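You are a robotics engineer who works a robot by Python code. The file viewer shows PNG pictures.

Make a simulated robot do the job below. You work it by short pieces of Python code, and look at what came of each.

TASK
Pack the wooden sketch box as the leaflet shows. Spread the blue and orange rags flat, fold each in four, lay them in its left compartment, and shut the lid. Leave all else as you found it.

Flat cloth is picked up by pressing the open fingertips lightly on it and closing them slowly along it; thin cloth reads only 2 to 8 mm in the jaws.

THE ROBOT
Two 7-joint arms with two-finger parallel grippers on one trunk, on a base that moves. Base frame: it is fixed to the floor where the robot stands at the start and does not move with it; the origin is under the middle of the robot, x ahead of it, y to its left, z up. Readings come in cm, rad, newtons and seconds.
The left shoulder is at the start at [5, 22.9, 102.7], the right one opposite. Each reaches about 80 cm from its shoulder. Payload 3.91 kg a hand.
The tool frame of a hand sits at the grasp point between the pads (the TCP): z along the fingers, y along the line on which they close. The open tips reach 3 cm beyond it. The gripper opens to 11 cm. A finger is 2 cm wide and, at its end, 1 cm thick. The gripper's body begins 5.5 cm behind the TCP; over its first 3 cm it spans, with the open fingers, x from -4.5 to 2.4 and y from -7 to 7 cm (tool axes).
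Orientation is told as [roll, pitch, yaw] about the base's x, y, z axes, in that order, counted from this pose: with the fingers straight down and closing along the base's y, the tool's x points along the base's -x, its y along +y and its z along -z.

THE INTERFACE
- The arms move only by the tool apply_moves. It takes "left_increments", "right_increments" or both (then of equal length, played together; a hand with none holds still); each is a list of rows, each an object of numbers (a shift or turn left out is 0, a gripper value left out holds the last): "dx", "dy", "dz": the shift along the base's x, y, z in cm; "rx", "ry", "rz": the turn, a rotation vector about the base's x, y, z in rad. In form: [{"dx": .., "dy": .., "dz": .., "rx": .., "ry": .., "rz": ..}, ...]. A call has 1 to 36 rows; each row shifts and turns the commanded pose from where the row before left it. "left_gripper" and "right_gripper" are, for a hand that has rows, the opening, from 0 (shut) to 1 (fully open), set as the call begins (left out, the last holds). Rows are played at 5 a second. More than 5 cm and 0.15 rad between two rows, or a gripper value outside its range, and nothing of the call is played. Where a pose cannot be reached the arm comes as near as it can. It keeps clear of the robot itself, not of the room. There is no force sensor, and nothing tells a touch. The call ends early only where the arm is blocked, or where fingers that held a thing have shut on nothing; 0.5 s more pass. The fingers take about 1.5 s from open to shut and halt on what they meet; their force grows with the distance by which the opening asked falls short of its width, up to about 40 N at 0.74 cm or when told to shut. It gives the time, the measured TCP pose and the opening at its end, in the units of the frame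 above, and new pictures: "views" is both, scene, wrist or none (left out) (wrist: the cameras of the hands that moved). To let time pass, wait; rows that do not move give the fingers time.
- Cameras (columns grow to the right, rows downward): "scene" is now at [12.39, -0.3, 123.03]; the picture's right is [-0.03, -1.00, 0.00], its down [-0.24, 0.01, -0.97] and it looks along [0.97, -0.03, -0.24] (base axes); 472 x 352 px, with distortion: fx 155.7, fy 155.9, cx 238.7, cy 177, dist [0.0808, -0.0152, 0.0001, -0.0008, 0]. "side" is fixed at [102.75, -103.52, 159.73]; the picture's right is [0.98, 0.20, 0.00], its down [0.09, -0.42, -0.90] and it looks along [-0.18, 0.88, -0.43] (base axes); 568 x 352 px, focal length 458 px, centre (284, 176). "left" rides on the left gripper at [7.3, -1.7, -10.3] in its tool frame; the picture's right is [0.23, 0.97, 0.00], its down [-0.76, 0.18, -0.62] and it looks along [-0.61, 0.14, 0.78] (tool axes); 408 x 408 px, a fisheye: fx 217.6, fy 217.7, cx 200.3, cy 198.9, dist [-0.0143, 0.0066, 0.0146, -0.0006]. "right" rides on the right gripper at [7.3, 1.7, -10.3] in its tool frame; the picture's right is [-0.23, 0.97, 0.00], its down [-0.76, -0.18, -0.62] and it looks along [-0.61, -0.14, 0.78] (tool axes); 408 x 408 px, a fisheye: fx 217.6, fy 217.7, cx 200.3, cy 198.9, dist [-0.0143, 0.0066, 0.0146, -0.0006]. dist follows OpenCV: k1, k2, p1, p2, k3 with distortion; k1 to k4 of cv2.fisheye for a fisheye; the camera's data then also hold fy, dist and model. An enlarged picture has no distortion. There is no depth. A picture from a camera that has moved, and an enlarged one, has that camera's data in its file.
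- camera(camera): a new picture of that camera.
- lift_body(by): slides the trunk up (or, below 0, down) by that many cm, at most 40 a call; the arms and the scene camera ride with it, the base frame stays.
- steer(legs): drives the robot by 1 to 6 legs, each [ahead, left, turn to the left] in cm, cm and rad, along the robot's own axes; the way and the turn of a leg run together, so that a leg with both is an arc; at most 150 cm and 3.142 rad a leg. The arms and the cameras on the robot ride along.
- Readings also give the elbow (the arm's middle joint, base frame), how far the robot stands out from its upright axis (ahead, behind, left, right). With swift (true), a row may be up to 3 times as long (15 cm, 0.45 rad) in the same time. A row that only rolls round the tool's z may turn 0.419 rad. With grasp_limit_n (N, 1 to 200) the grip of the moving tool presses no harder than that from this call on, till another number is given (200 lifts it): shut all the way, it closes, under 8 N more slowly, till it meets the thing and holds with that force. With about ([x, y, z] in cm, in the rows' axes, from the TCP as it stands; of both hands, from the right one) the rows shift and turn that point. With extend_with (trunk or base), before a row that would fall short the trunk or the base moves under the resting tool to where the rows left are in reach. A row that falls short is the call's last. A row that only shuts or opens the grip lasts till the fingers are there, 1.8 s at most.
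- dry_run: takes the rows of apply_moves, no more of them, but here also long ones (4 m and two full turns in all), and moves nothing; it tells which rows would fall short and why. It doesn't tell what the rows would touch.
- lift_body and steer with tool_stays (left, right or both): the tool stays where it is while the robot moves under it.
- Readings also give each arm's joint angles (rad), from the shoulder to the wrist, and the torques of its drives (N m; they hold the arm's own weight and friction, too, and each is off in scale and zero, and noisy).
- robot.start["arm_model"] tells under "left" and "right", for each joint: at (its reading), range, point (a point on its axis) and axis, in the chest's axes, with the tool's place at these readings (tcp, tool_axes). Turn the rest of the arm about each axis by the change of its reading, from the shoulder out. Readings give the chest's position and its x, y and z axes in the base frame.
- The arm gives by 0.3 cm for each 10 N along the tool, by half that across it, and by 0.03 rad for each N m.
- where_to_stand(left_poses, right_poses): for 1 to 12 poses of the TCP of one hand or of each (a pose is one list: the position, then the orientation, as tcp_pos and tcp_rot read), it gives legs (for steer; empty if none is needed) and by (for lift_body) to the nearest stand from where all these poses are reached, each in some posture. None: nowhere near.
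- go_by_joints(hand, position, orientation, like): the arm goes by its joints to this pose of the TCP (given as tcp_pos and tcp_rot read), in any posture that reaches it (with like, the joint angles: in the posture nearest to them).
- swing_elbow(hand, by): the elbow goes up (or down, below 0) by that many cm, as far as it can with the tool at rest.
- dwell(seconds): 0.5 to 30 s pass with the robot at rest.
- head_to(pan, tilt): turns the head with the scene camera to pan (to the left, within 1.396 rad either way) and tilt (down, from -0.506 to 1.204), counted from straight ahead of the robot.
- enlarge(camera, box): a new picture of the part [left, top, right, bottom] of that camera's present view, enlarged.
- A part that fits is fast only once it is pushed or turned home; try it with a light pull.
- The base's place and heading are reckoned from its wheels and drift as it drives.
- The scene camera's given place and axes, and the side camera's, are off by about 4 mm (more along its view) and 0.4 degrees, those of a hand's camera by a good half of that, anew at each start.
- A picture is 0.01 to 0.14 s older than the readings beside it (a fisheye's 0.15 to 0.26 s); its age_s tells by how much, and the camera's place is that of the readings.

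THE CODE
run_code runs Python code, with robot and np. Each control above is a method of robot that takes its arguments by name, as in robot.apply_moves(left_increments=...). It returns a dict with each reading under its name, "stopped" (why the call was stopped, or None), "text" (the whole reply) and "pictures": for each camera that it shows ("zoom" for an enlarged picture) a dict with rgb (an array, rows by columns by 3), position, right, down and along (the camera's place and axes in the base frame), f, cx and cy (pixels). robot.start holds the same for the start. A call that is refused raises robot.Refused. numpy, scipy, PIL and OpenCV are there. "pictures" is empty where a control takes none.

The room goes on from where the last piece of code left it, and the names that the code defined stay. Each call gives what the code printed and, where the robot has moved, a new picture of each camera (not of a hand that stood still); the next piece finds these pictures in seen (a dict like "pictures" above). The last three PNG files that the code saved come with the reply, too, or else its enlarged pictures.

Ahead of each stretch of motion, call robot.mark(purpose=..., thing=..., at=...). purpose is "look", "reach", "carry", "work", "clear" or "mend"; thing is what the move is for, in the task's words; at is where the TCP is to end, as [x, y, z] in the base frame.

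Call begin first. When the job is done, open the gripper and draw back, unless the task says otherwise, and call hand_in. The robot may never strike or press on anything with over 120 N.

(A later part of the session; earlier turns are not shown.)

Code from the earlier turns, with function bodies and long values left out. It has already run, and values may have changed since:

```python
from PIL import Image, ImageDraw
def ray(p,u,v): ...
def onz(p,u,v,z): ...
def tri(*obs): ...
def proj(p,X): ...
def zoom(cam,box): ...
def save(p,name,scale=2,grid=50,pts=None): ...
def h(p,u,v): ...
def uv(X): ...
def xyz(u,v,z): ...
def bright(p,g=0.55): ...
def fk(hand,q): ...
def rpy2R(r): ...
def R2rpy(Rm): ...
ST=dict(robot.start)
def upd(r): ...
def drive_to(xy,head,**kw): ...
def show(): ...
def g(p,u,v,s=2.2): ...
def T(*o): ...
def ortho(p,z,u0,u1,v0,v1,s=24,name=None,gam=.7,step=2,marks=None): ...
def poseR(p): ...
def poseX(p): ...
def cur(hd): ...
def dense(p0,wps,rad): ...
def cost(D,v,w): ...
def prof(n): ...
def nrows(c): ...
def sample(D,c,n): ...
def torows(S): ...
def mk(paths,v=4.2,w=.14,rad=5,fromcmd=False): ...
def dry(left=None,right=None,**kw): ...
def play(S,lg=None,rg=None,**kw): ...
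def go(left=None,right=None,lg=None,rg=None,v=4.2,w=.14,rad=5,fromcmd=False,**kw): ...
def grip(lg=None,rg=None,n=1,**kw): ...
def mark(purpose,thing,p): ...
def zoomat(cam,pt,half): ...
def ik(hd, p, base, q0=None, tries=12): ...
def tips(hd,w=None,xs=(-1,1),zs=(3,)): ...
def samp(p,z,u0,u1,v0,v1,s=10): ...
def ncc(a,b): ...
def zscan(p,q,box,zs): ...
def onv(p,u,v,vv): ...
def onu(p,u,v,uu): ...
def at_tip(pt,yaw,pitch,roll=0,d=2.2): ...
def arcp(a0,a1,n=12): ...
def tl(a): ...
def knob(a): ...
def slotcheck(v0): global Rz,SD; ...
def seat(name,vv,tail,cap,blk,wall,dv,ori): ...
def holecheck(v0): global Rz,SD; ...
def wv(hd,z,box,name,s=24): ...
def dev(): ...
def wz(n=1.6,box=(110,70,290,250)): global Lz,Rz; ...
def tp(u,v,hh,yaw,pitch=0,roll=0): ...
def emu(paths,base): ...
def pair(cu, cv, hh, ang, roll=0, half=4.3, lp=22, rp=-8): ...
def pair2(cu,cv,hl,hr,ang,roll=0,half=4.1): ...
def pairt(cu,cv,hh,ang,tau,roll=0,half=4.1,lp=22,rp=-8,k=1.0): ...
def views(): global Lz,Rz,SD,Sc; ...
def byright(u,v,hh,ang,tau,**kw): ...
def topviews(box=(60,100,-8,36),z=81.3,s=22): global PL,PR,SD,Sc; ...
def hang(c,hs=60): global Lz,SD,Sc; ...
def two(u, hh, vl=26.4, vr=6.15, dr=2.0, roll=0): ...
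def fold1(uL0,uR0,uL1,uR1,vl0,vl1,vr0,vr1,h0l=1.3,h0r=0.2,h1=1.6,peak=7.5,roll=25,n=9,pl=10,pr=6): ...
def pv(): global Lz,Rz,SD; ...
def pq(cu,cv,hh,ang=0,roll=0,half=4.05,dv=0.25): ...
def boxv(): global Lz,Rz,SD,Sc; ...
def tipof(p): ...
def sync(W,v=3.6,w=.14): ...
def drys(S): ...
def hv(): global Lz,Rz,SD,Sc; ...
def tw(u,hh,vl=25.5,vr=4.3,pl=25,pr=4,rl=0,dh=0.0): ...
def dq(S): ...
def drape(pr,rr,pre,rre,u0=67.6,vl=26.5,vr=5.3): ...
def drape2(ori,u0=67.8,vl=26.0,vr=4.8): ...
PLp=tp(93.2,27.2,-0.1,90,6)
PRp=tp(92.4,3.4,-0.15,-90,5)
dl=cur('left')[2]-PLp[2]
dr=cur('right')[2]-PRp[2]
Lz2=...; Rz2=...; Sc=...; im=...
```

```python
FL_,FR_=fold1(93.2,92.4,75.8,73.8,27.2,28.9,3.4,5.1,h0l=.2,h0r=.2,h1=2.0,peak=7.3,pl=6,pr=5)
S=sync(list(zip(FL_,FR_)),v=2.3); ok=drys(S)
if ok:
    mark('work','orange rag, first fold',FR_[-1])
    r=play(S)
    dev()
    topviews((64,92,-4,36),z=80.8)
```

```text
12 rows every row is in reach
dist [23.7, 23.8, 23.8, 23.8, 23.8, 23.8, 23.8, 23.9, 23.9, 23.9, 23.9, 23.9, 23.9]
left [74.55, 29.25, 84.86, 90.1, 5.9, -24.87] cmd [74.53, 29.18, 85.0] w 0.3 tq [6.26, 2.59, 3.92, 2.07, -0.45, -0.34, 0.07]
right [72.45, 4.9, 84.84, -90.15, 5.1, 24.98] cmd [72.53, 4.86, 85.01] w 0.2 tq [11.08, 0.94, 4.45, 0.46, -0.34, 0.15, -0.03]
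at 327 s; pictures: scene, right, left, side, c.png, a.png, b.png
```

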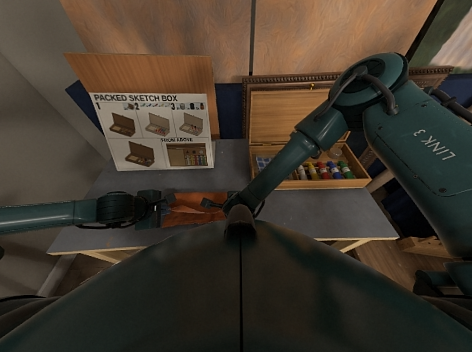

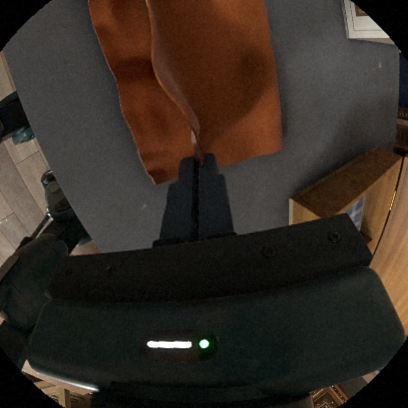

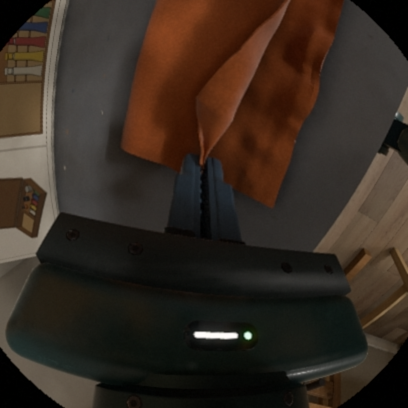

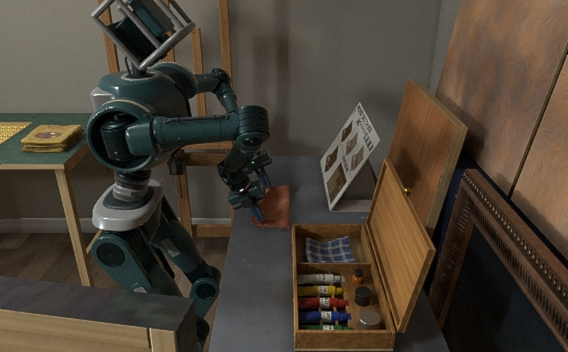

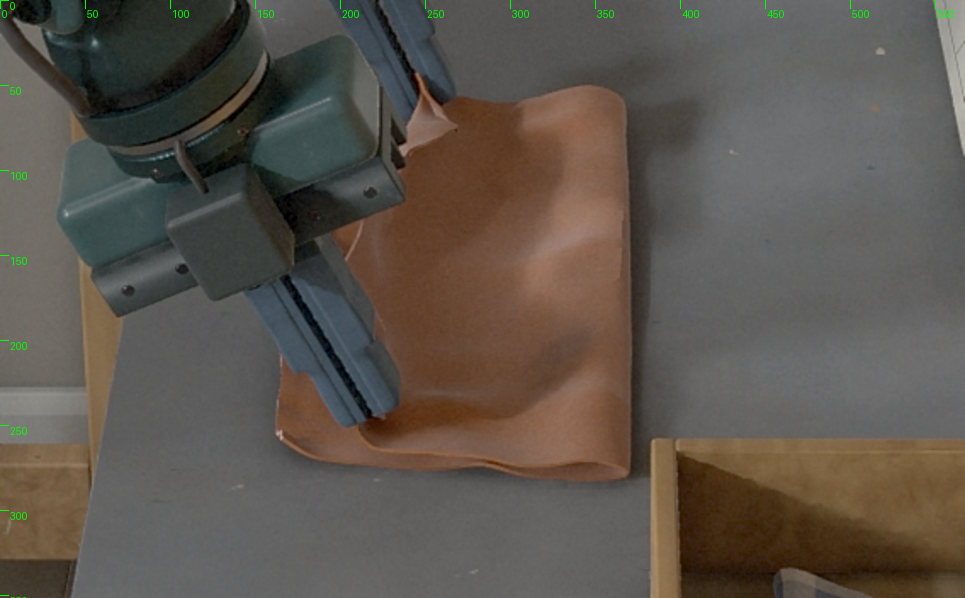

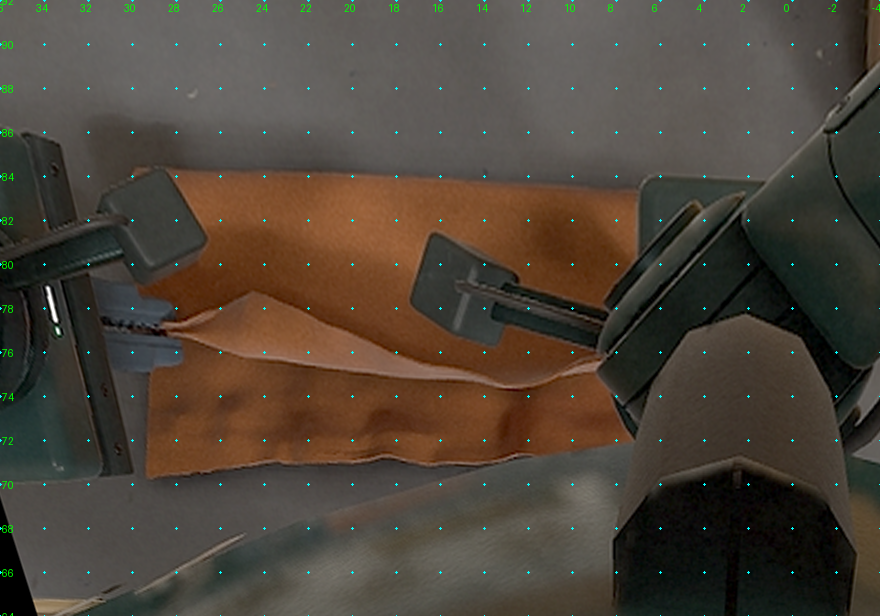

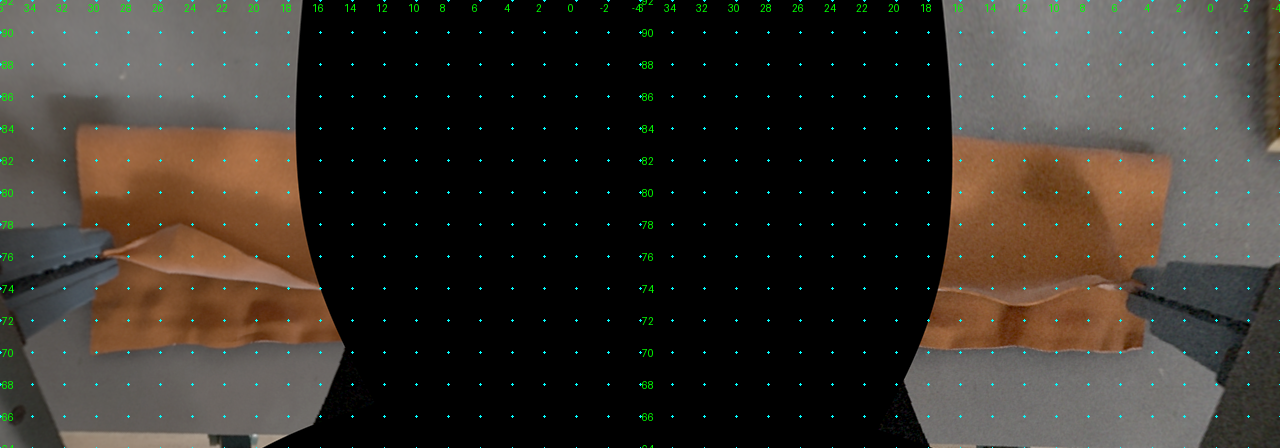

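```python
PLr=tp(74.4,28.7,1.8,90,6,-25); PRr=tp(73.8,5.1,1.8,-90,5,25)
mark('work','orange rag, first fold',PLr)
r=go([PLr],[PRr],v=1.5)
mark('clear','orange rag',PLr)
grip(lg=4.6,rg=4.6)
dev()
topviews((64,92,-4,36),z=80.8)
```

```text
widths 4.58 4.55
left [73.12, 29.01, 84.75, 90.1, 5.9, -25.27] cmd [73.13, 28.98, 84.8] w 4.58 tq [6.19, 2.29, 3.86, 2.58, -0.58, -0.23, 0.11]
right [72.58, 4.82, 84.77, -90.15, 5.1, 24.98] cmd [72.53, 4.86, 84.81] w 4.55 tq [10.85, 0.85, 4.4, 0.16, -0.35, 0.19, 0.02]
at 329 s; pictures: scene, right, left, side, c.png, a.png, b.png
```

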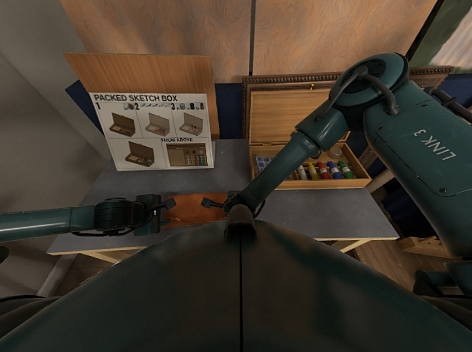

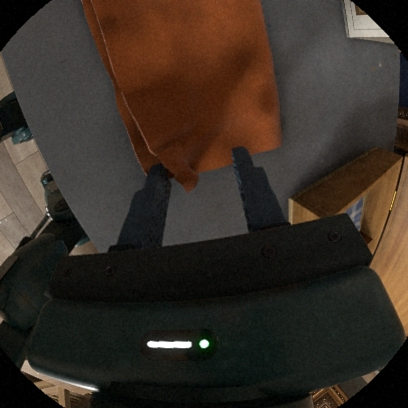

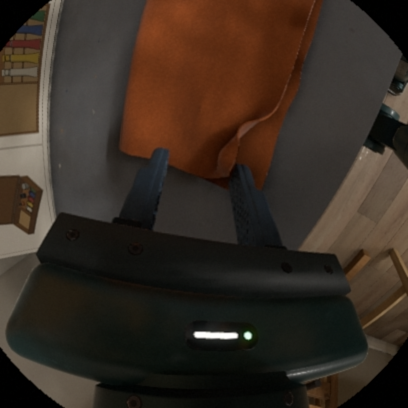

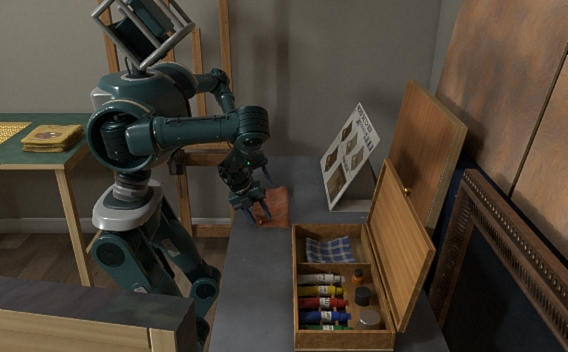

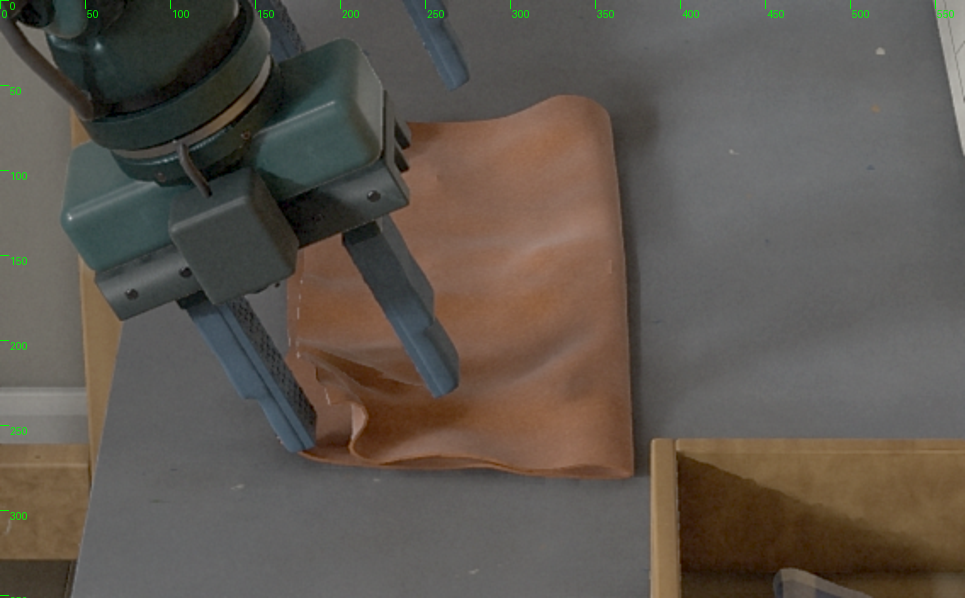

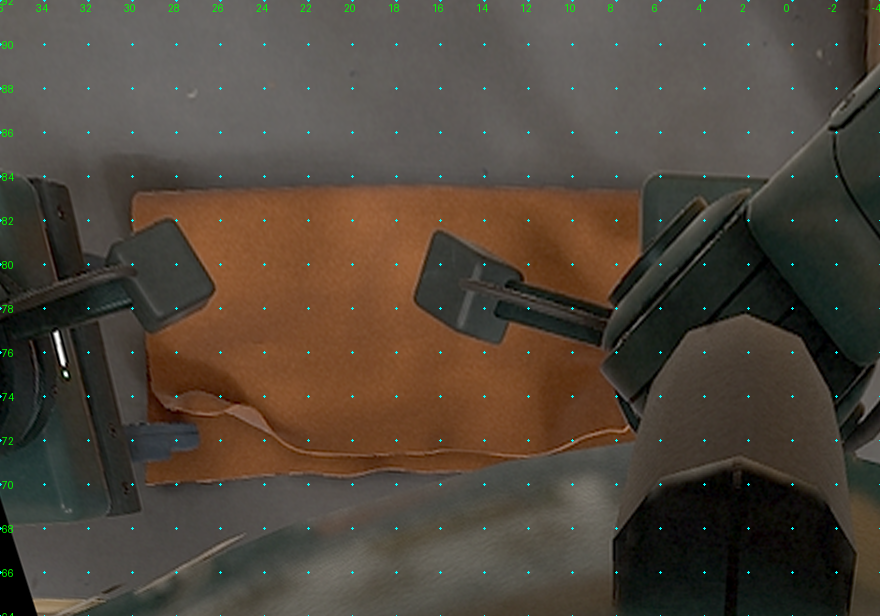

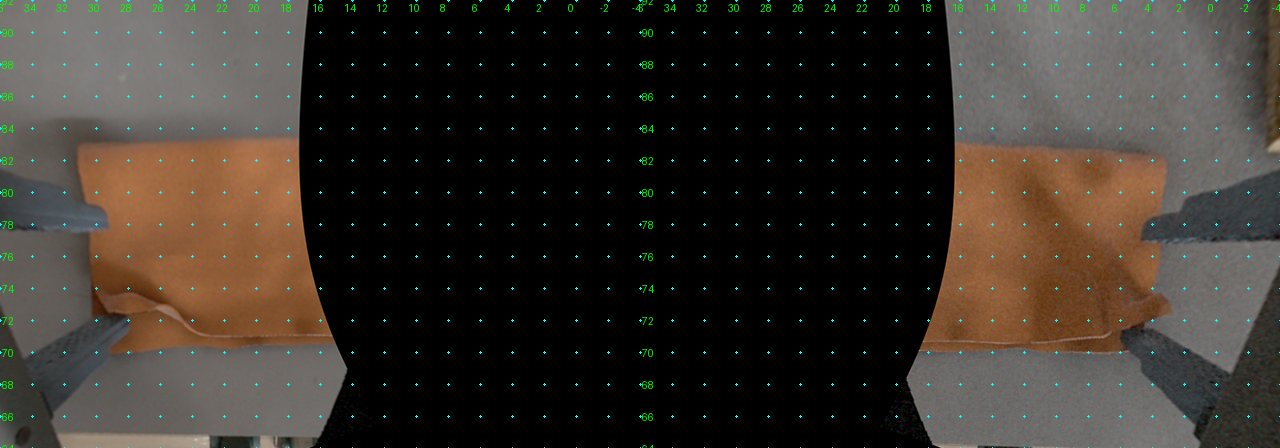

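```python
W=[(tp(74.0,28.0,1.2,90,4,-10),tp(73.5,5.1,1.2,-90,3,10)),
   (tp(72.8,27.8,0.55,90,2,0),tp(72.4,5.0,0.55,-90,2,0)),
   (tp(67.2,28.6,0.5,90,2,0),tp(67.0,4.4,0.5,-90,2,0)),
   (tp(67.0,28.6,3.0,92,4,0),tp(66.8,4.4,3.0,-92,2,0)),
   (tp(70,28,7,115,14,0),tp(70.5,5,7,-112,0,0))]
S=sync(W,v=2.0); ok=drys(S)
if ok:
    mark('work','orange rag, smooth the corners',W[-1][1])
    r=play(S)
    dev(); show()
    topviews((64,92,-4,36),z=80.8)
```

```text
12 rows every row is in reach
dist [23.7, 23.4, 23.0, 22.8, 22.9, 23.3, 23.8, 24.2, 24.2, 24.0, 23.6, 23.2, 23.0]
left [69.73, 28.63, 90.27, 115.19, 14.5, 0.11] cmd [69.69, 28.66, 90.21] w 4.58 tq [5.29, 1.75, 3.91, 1.55, -0.3, -0.48, 0.05]
right [70.5, 5.09, 90.33, -111.81, -0.23, 0.11] cmd [70.5, 5.0, 90.3] w 4.55 tq [11.89, 0.72, 5.11, -0.62, -0.17, -0.03, 0.01]
left uv [69.73 28.63 90.27] rot [0.002, 0.253, 2.218] w 4.58 q [1.333, 1.408, -1.794, 2.37, -1.918, 1.035, -0.063] el [ 52.54  57.18 117.79]
right uv [70.5   5.09 90.33] rot [0.002, -0.004, -1.744] w 4.55 q [1.782, 0.059, -2.115, 1.899, -1.524, 1.009, 0.515] el [ 71.95 -20.25 125.31]
base [ 38.17   4.74 119.79] -0.059 t 332.2
at 332 s; pictures: scene, right, left, side, c.png, a.png, b.png
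```

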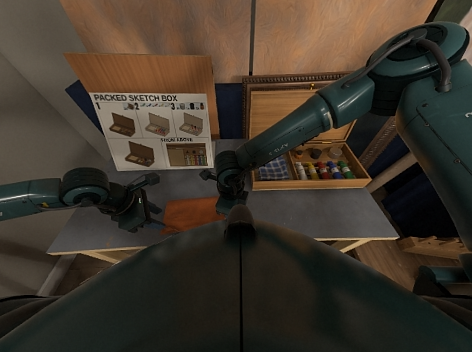

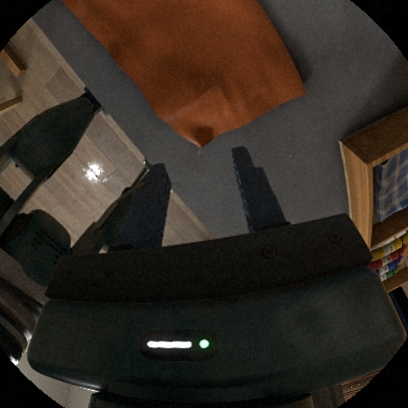

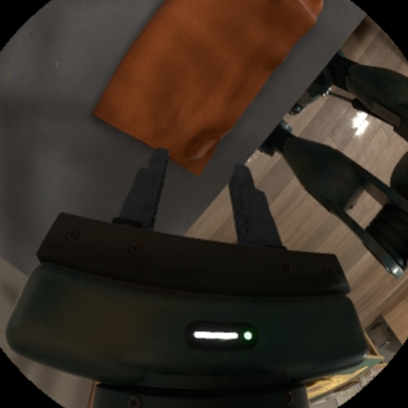

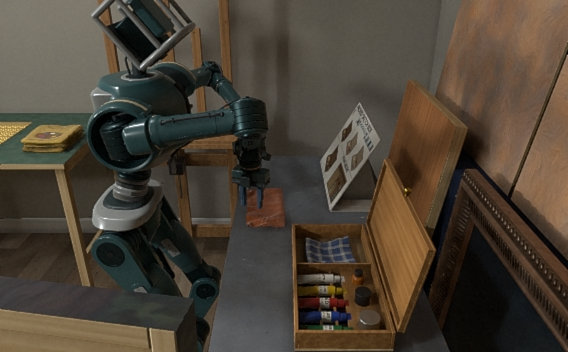

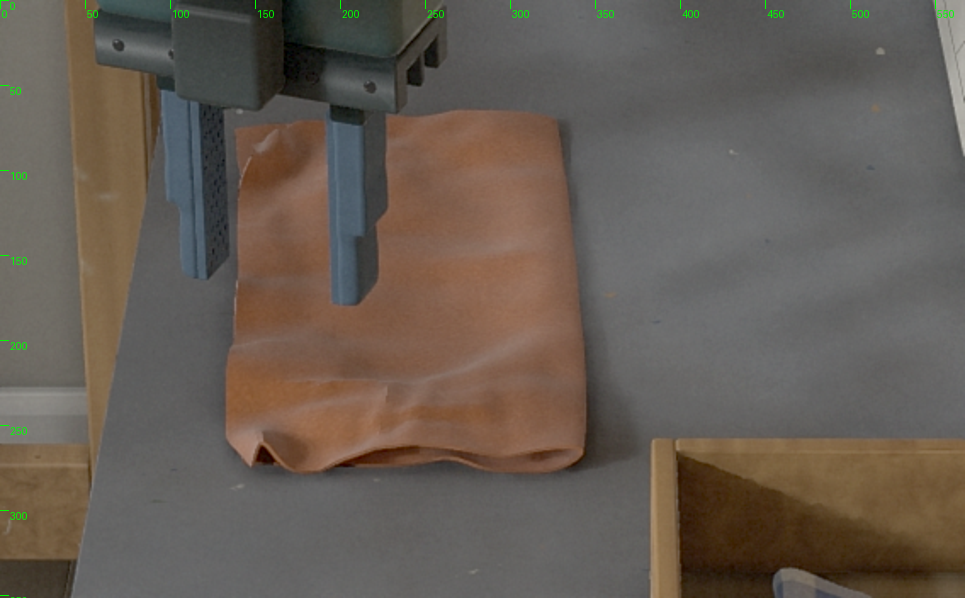

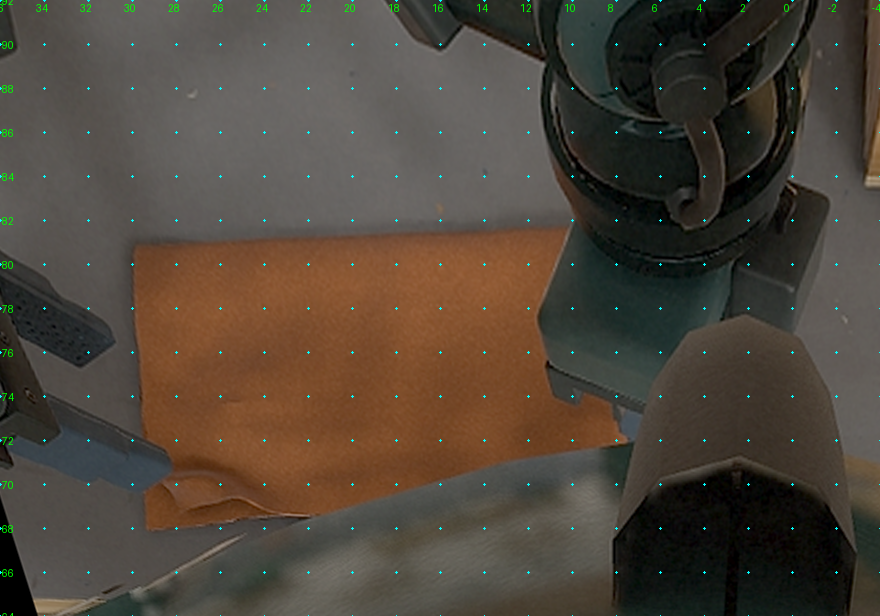

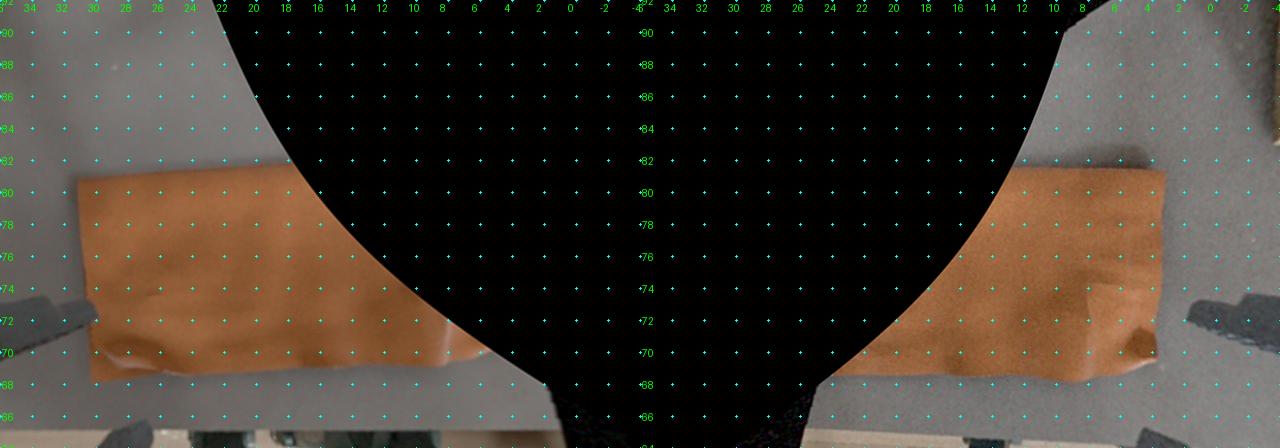

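```python
hl,hr=0.05,-0.1
Lp=[tp(70.3,26.5,7,165,22),tp(71.3,17.15,5,180,22),tp(71.3,17.15,hl,180,22)]
Rp=[tp(79,9,7,-155,-8),tp(79.4,16.6,5,-180,-8),tp(79.4,16.6,hr,-180,-8)]
r=dry(Lp,Rp,v=3.4,rad=3)
Wc=[pq(75.4,16.9,4),pq(76.2,16.5,10,0),pq(79,15.5,17.5,-12),pq(85,3,20,-55),pq(93,-11,19.5,-85,-12),pq(98,-13.0,17.5,-90,-16),pq(102.6,-13.1,14.5,-90,-32),pq(95.3,-13.1,10.9,-90,-28),pq(90.7,-13.1,4.6,-90,-22)]
r2=dry(Lp+[w[0] for w in Wc],Rp+[w[1] for w in Wc],v=3.4,rad=1)
```

```text
12 rows: left hand would fall short: row 7 (row 7: joint 4 at its end (1 is at the shoulder); short by 0.9 cm and 0.122 rad; another posture of the arm reaches the last pose; with extend_with the robot looks for a place from which the rows are in reach)
36 rows: left hand would fall short: row 7 (row 7: joint 4 at its end (1 is at the shoulder); short by 0.6 cm and 0.122 rad; another posture of the arm reaches the last pose; with extend_with the robot looks for a place from which the rows are in reach)
at 332 s; pictures: scene, side
```

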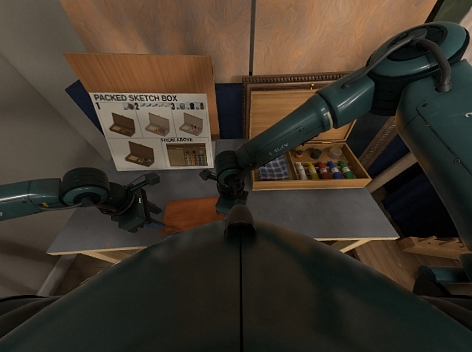

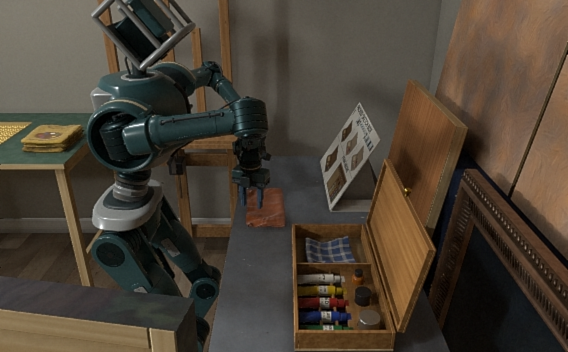

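```python
Lp=[tp(71.3,24.5,5.5,160,17),tp(71.3,17.15,4,180,22),tp(71.3,17.15,hl,180,22)]
Rp=[tp(79,9,6.5,-155,-8),tp(79.4,16.6,4,-180,-8),tp(79.4,16.6,hr,-180,-8)]
S=sync(list(zip(Lp,Rp)),v=3.2); ok=drys(S)
r2=dry(Lp+[w[0] for w in Wc],Rp+[w[1] for w in Wc],v=3.4,rad=1)
if ok and 'every row' in r2['text']:
    mark('reach','orange rag, middle of the strip',Lp[-1])
    r=play(S,lg=6.6,rg=6.6)
    dev(); pv()
```

```text
12 rows every row is in reach
dist [22.9, 22.9, 22.7, 22.2, 21.3, 20.0, 18.5, 16.5, 13.2, 9.9, 8.1, 8.1, 8.1]
35 rows: every row is in reach
left [70.13, 17.12, 83.4, 180.01, 22.12, -0.11] cmd [70.18, 17.15, 83.13] w 6.58 tq [5.62, 1.22, 1.77, 1.6, -0.11, -0.53, 0.05]
right [79.82, 16.57, 83.38, -179.88, -7.68, -0.11] cmd [79.82, 16.6, 83.17] w 6.65 tq [10.44, -2.05, 2.69, -0.18, 0.03, -0.29, 0.01]
at 335 s; pictures: scene, right, left, side, c.png, b.png
```

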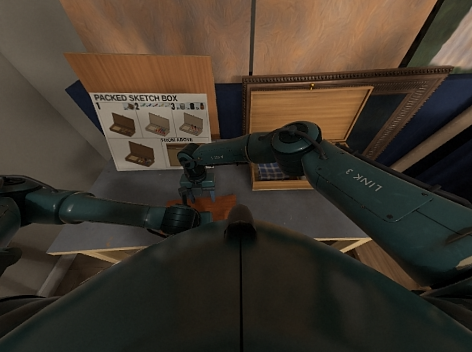

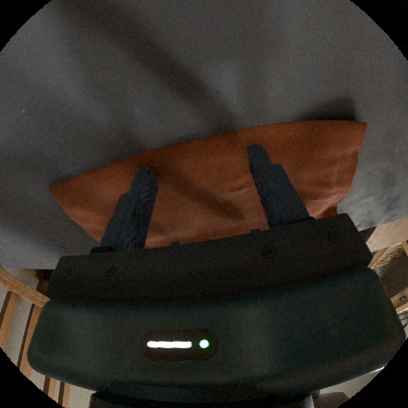

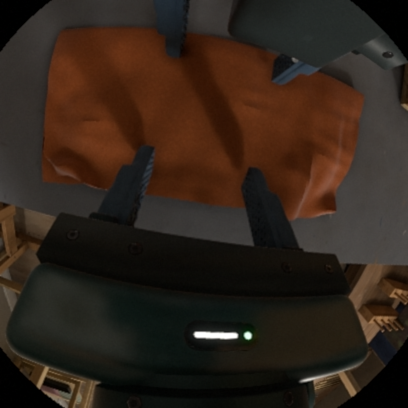

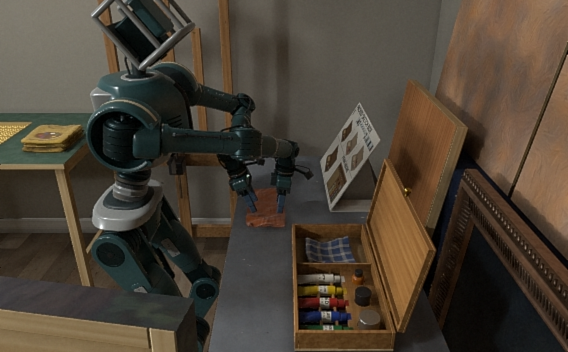

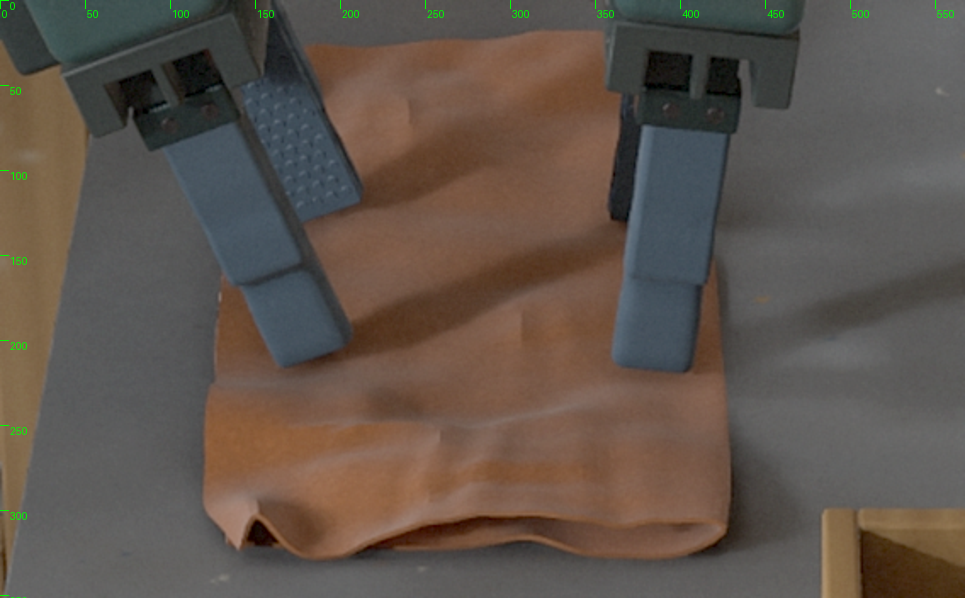

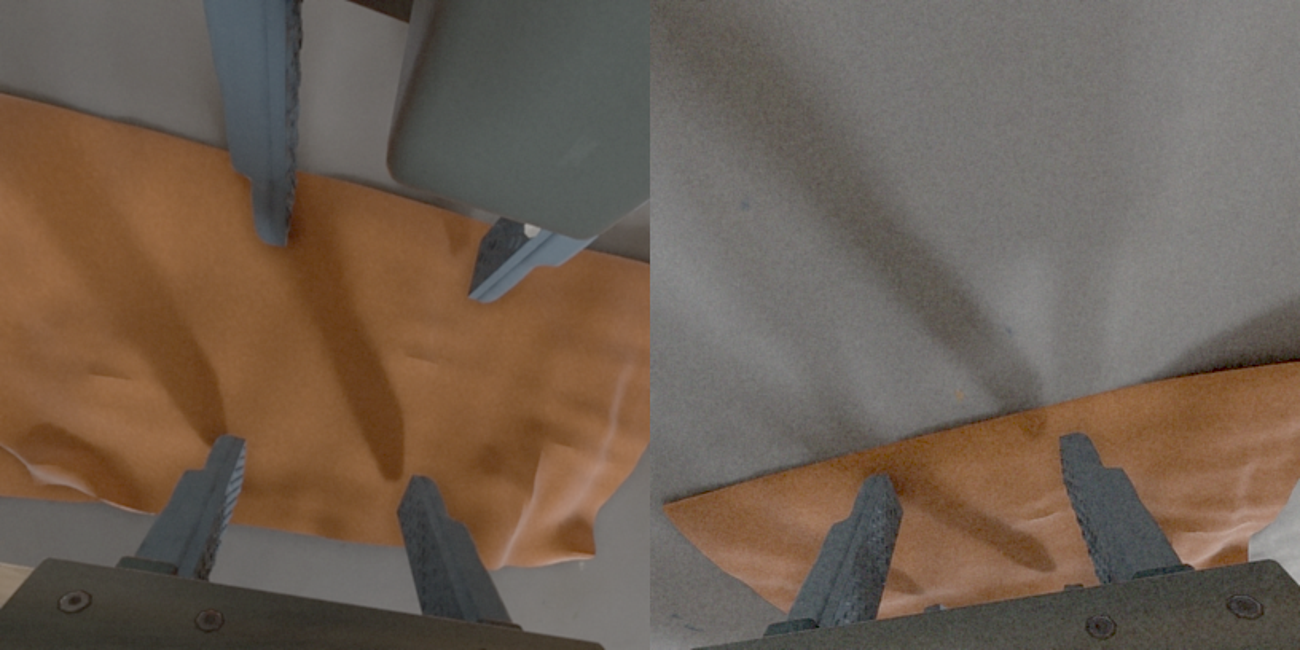

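```python
mark('work','orange rag, pinch the middle',Lp[-1])
grip(lg=0,rg=0,grasp_limit_n=7.5)
dev(); pv()
```

```text
widths 0.7 0.42
left [70.16, 17.08, 83.41, 180.01, 21.89, 0.11] cmd [70.18, 17.15, 83.13] w 0.7 tq [6.26, 0.76, 2.06, 1.86, -0.02, -0.35, 0.11]
right [79.8, 16.68, 83.4, -180.17, -7.51, -0.63] cmd [79.82, 16.6, 83.17] w 0.42 tq [10.51, 0.01, 2.35, -0.77, -0.32, -0.01, -0.04]
at 340 s; pictures: scene, right, left, side, c.png, b.png
```

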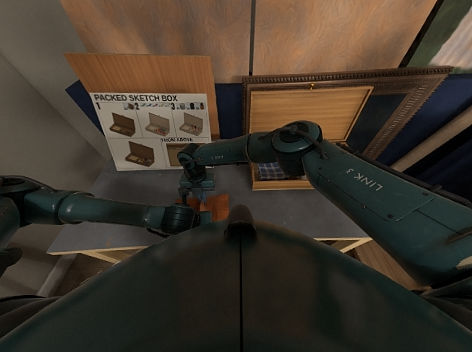

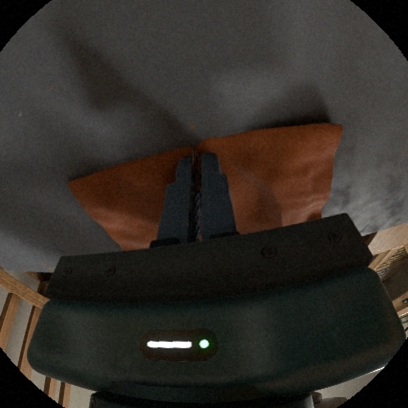

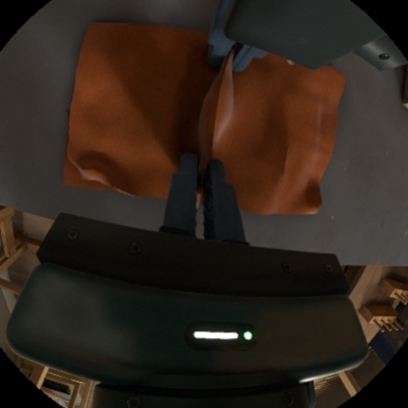

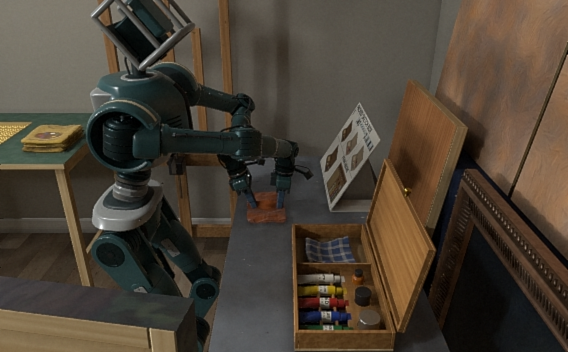

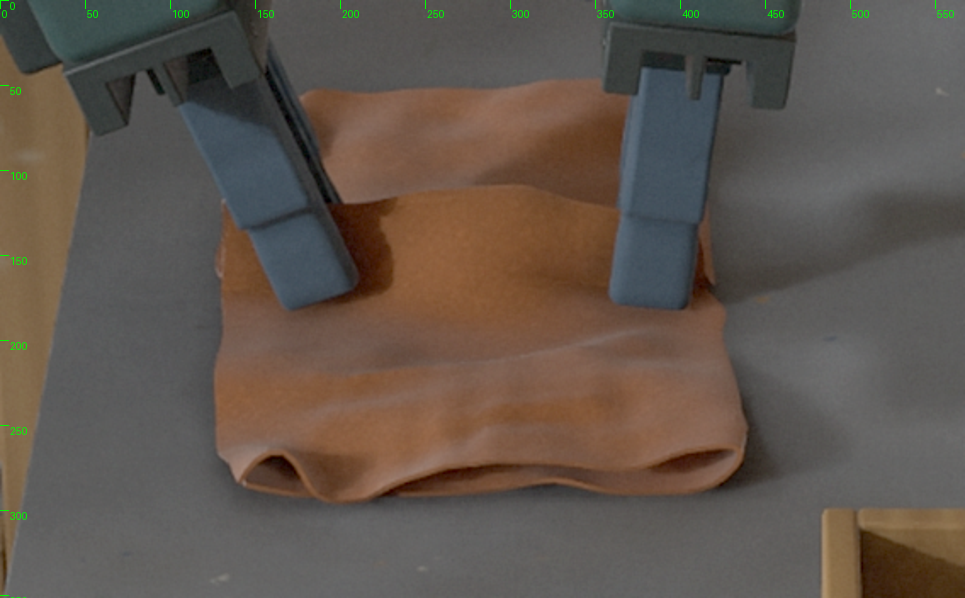

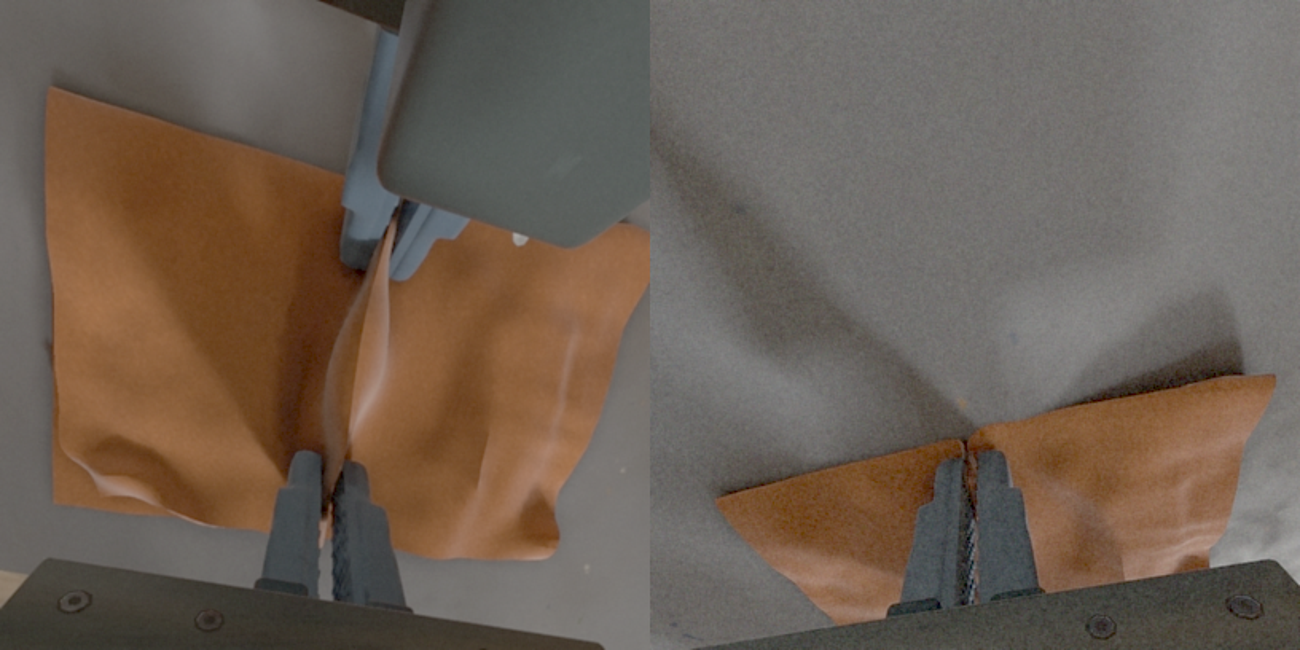

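```python
grip(lg=0,rg=0,grasp_limit_n=200)
l,r_=pq(75.35,16.88,4.0,dv=.27)
mark('work','orange rag, second fold',l)
r=go([l],[r_],v=1.6)
dev()
if .33<ST['left_grip_width']<.56 and .33<ST['right_grip_width']<.56:
    W=[pq(76.5,16.3,10,0),pq(79,15,17.5,-12),pq(85,3,20,-55),pq(93,-11,19.5,-85,-12),pq(98,-13.0,17.5,-90,-16)]
    L=[w[0] for w in W]; R=[w[1] for w in W]
    r=dry(L,R,v=2.8,w=.11,rad=4)
    if 'every row' in r['text']:
        mark('carry','orange rag to the left compartment',R[-1])
        r=go(L,R,v=2.8,w=.11,rad=4)
        dev()
        SD=zoomat('side',(95,-13,91),70); save(bright(SD,.6),'c.png',1.7)
        Sc=zoomat('scene',(96,-13,88),45); save(bright(Sc,.6),'a.png',1.8)
        Lz=zoom('left',[60,10,340,290]); Rz=zoom('right',[60,10,340,290])
        im=np.hstack([bright(Lz,.5)['rgb'],bright(Rz,.5)['rgb']]); Image.fromarray(im).resize((1300,650),Image.BICUBIC).save('b.png')
else: pv()
```

```text
widths 0.7 0.35
left [70.14, 17.2, 86.78, 179.89, 21.72, -0.4] cmd [70.18, 17.15, 87.08] w 0.33 tq [8.13, 0.68, 3.76, 3.02, -0.48, 0.01, 0.08]
right [79.85, 16.48, 87.02, -179.71, -7.96, -0.23] cmd [79.82, 16.61, 87.27] w 0.35 tq [12.92, -0.35, 4.51, -1.41, -0.05, 0.06, -0.03]
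at 341 s; pictures: scene, right, left, side, c.png, b.png
```

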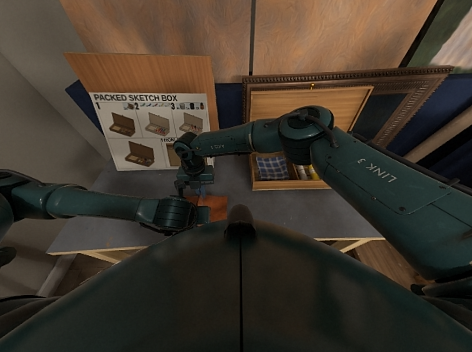

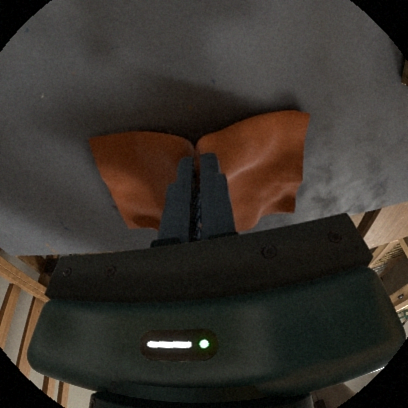

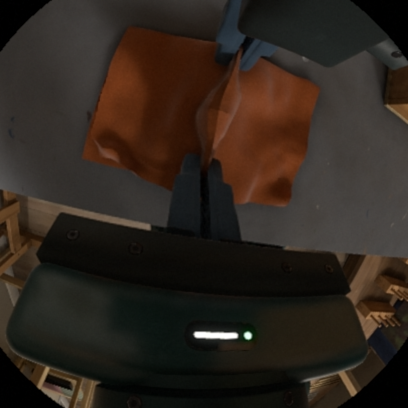

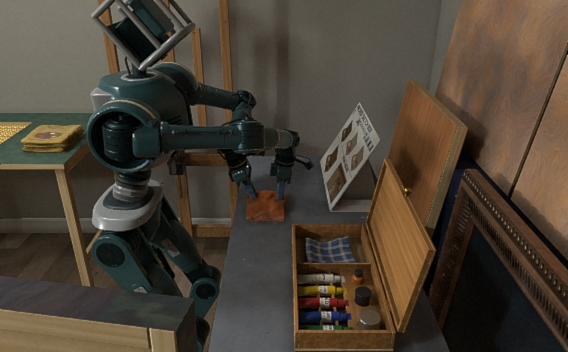

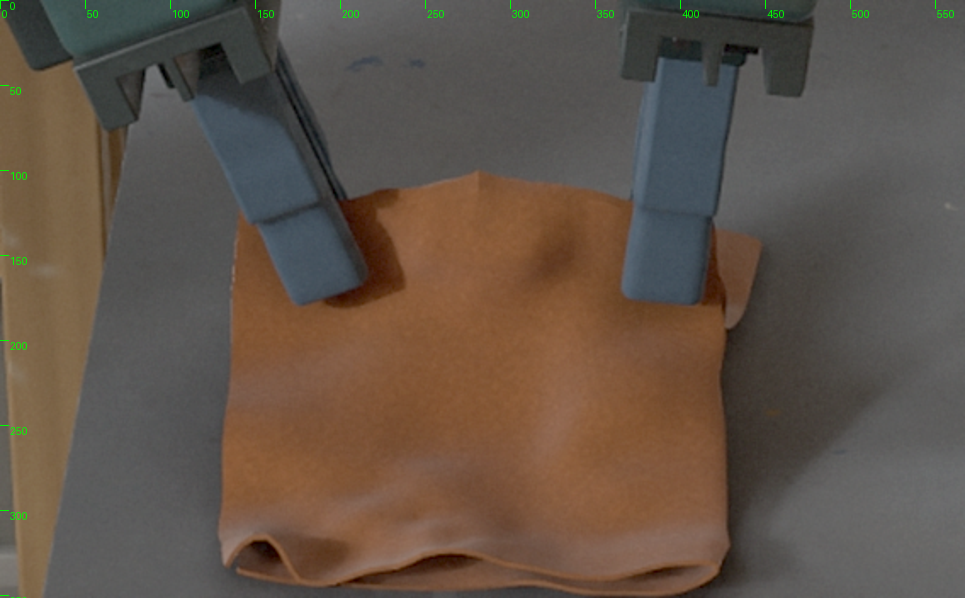

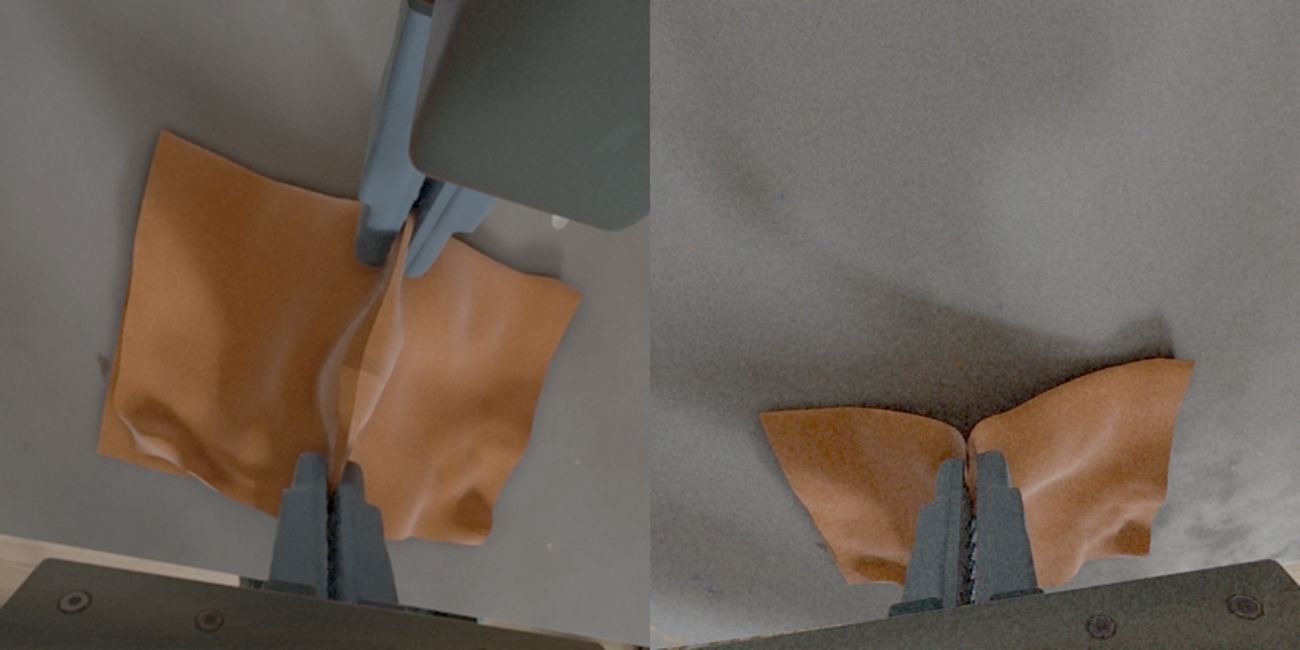

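```python
dev()
W=[pq(76.5,16.3,10,0),pq(79,15,17.5,-12),pq(85,3,20,-55),pq(93,-11,19.5,-85,-12),pq(98,-13.0,17.5,-90,-16)]
L=[w[0] for w in W]; R=[w[1] for w in W]
r=dry(L,R,v=2.8,w=.11,rad=4)
if 'every row' in r['text'] and cur('left')[0]<75:
    mark('carry','orange rag to the left compartment',R[-1])
    r=go(L,R,v=2.8,w=.11,rad=4)
    dev()
SD=zoomat('side',(95,-13,91),70); save(bright(SD,.6),'c.png',1.7)
Sc=zoomat('scene',(96,-13,88),45); save(bright(Sc,.6),'a.png',1.8)
Lz=zoom('left',[60,10,340,290]); Rz=zoom('right',[60,10,340,290])
im=np.hstack([bright(Lz,.5)['rgb'],bright(Rz,.5)['rgb']]); Image.fromarray(im).resize((1300,650),Image.BICUBIC).save('b.png')
```

```text
left [70.14, 17.2, 86.78, 179.89, 21.72, -0.4] cmd [70.18, 17.15, 87.08] w 0.33 tq [8.13, 0.68, 3.76, 3.02, -0.48, 0.01, 0.08]
right [79.85, 16.48, 87.02, -179.71, -7.96, -0.23] cmd [79.82, 16.61, 87.27] w 0.35 tq [12.92, -0.35, 4.51, -1.41, -0.05, 0.06, -0.03]
21 rows: every row is in reach
left [97.18, -7.59, 100.47, 89.81, 22.4, -15.7] cmd [97.17, -7.62, 100.47] w 0.3 tq [15.81, -0.42, 5.02, 0.72, -0.37, -0.62, 0.09]
right [97.13, -17.66, 100.6, -270.19, -7.79, -15.7] cmd [97.17, -17.7, 100.66] w 0.35 tq [15.42, -0.18, 5.37, -1.88, -0.18, -0.39, 0.09]
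at 347 s; pictures: scene, right, left, side, c.png, a.png, b.png
```

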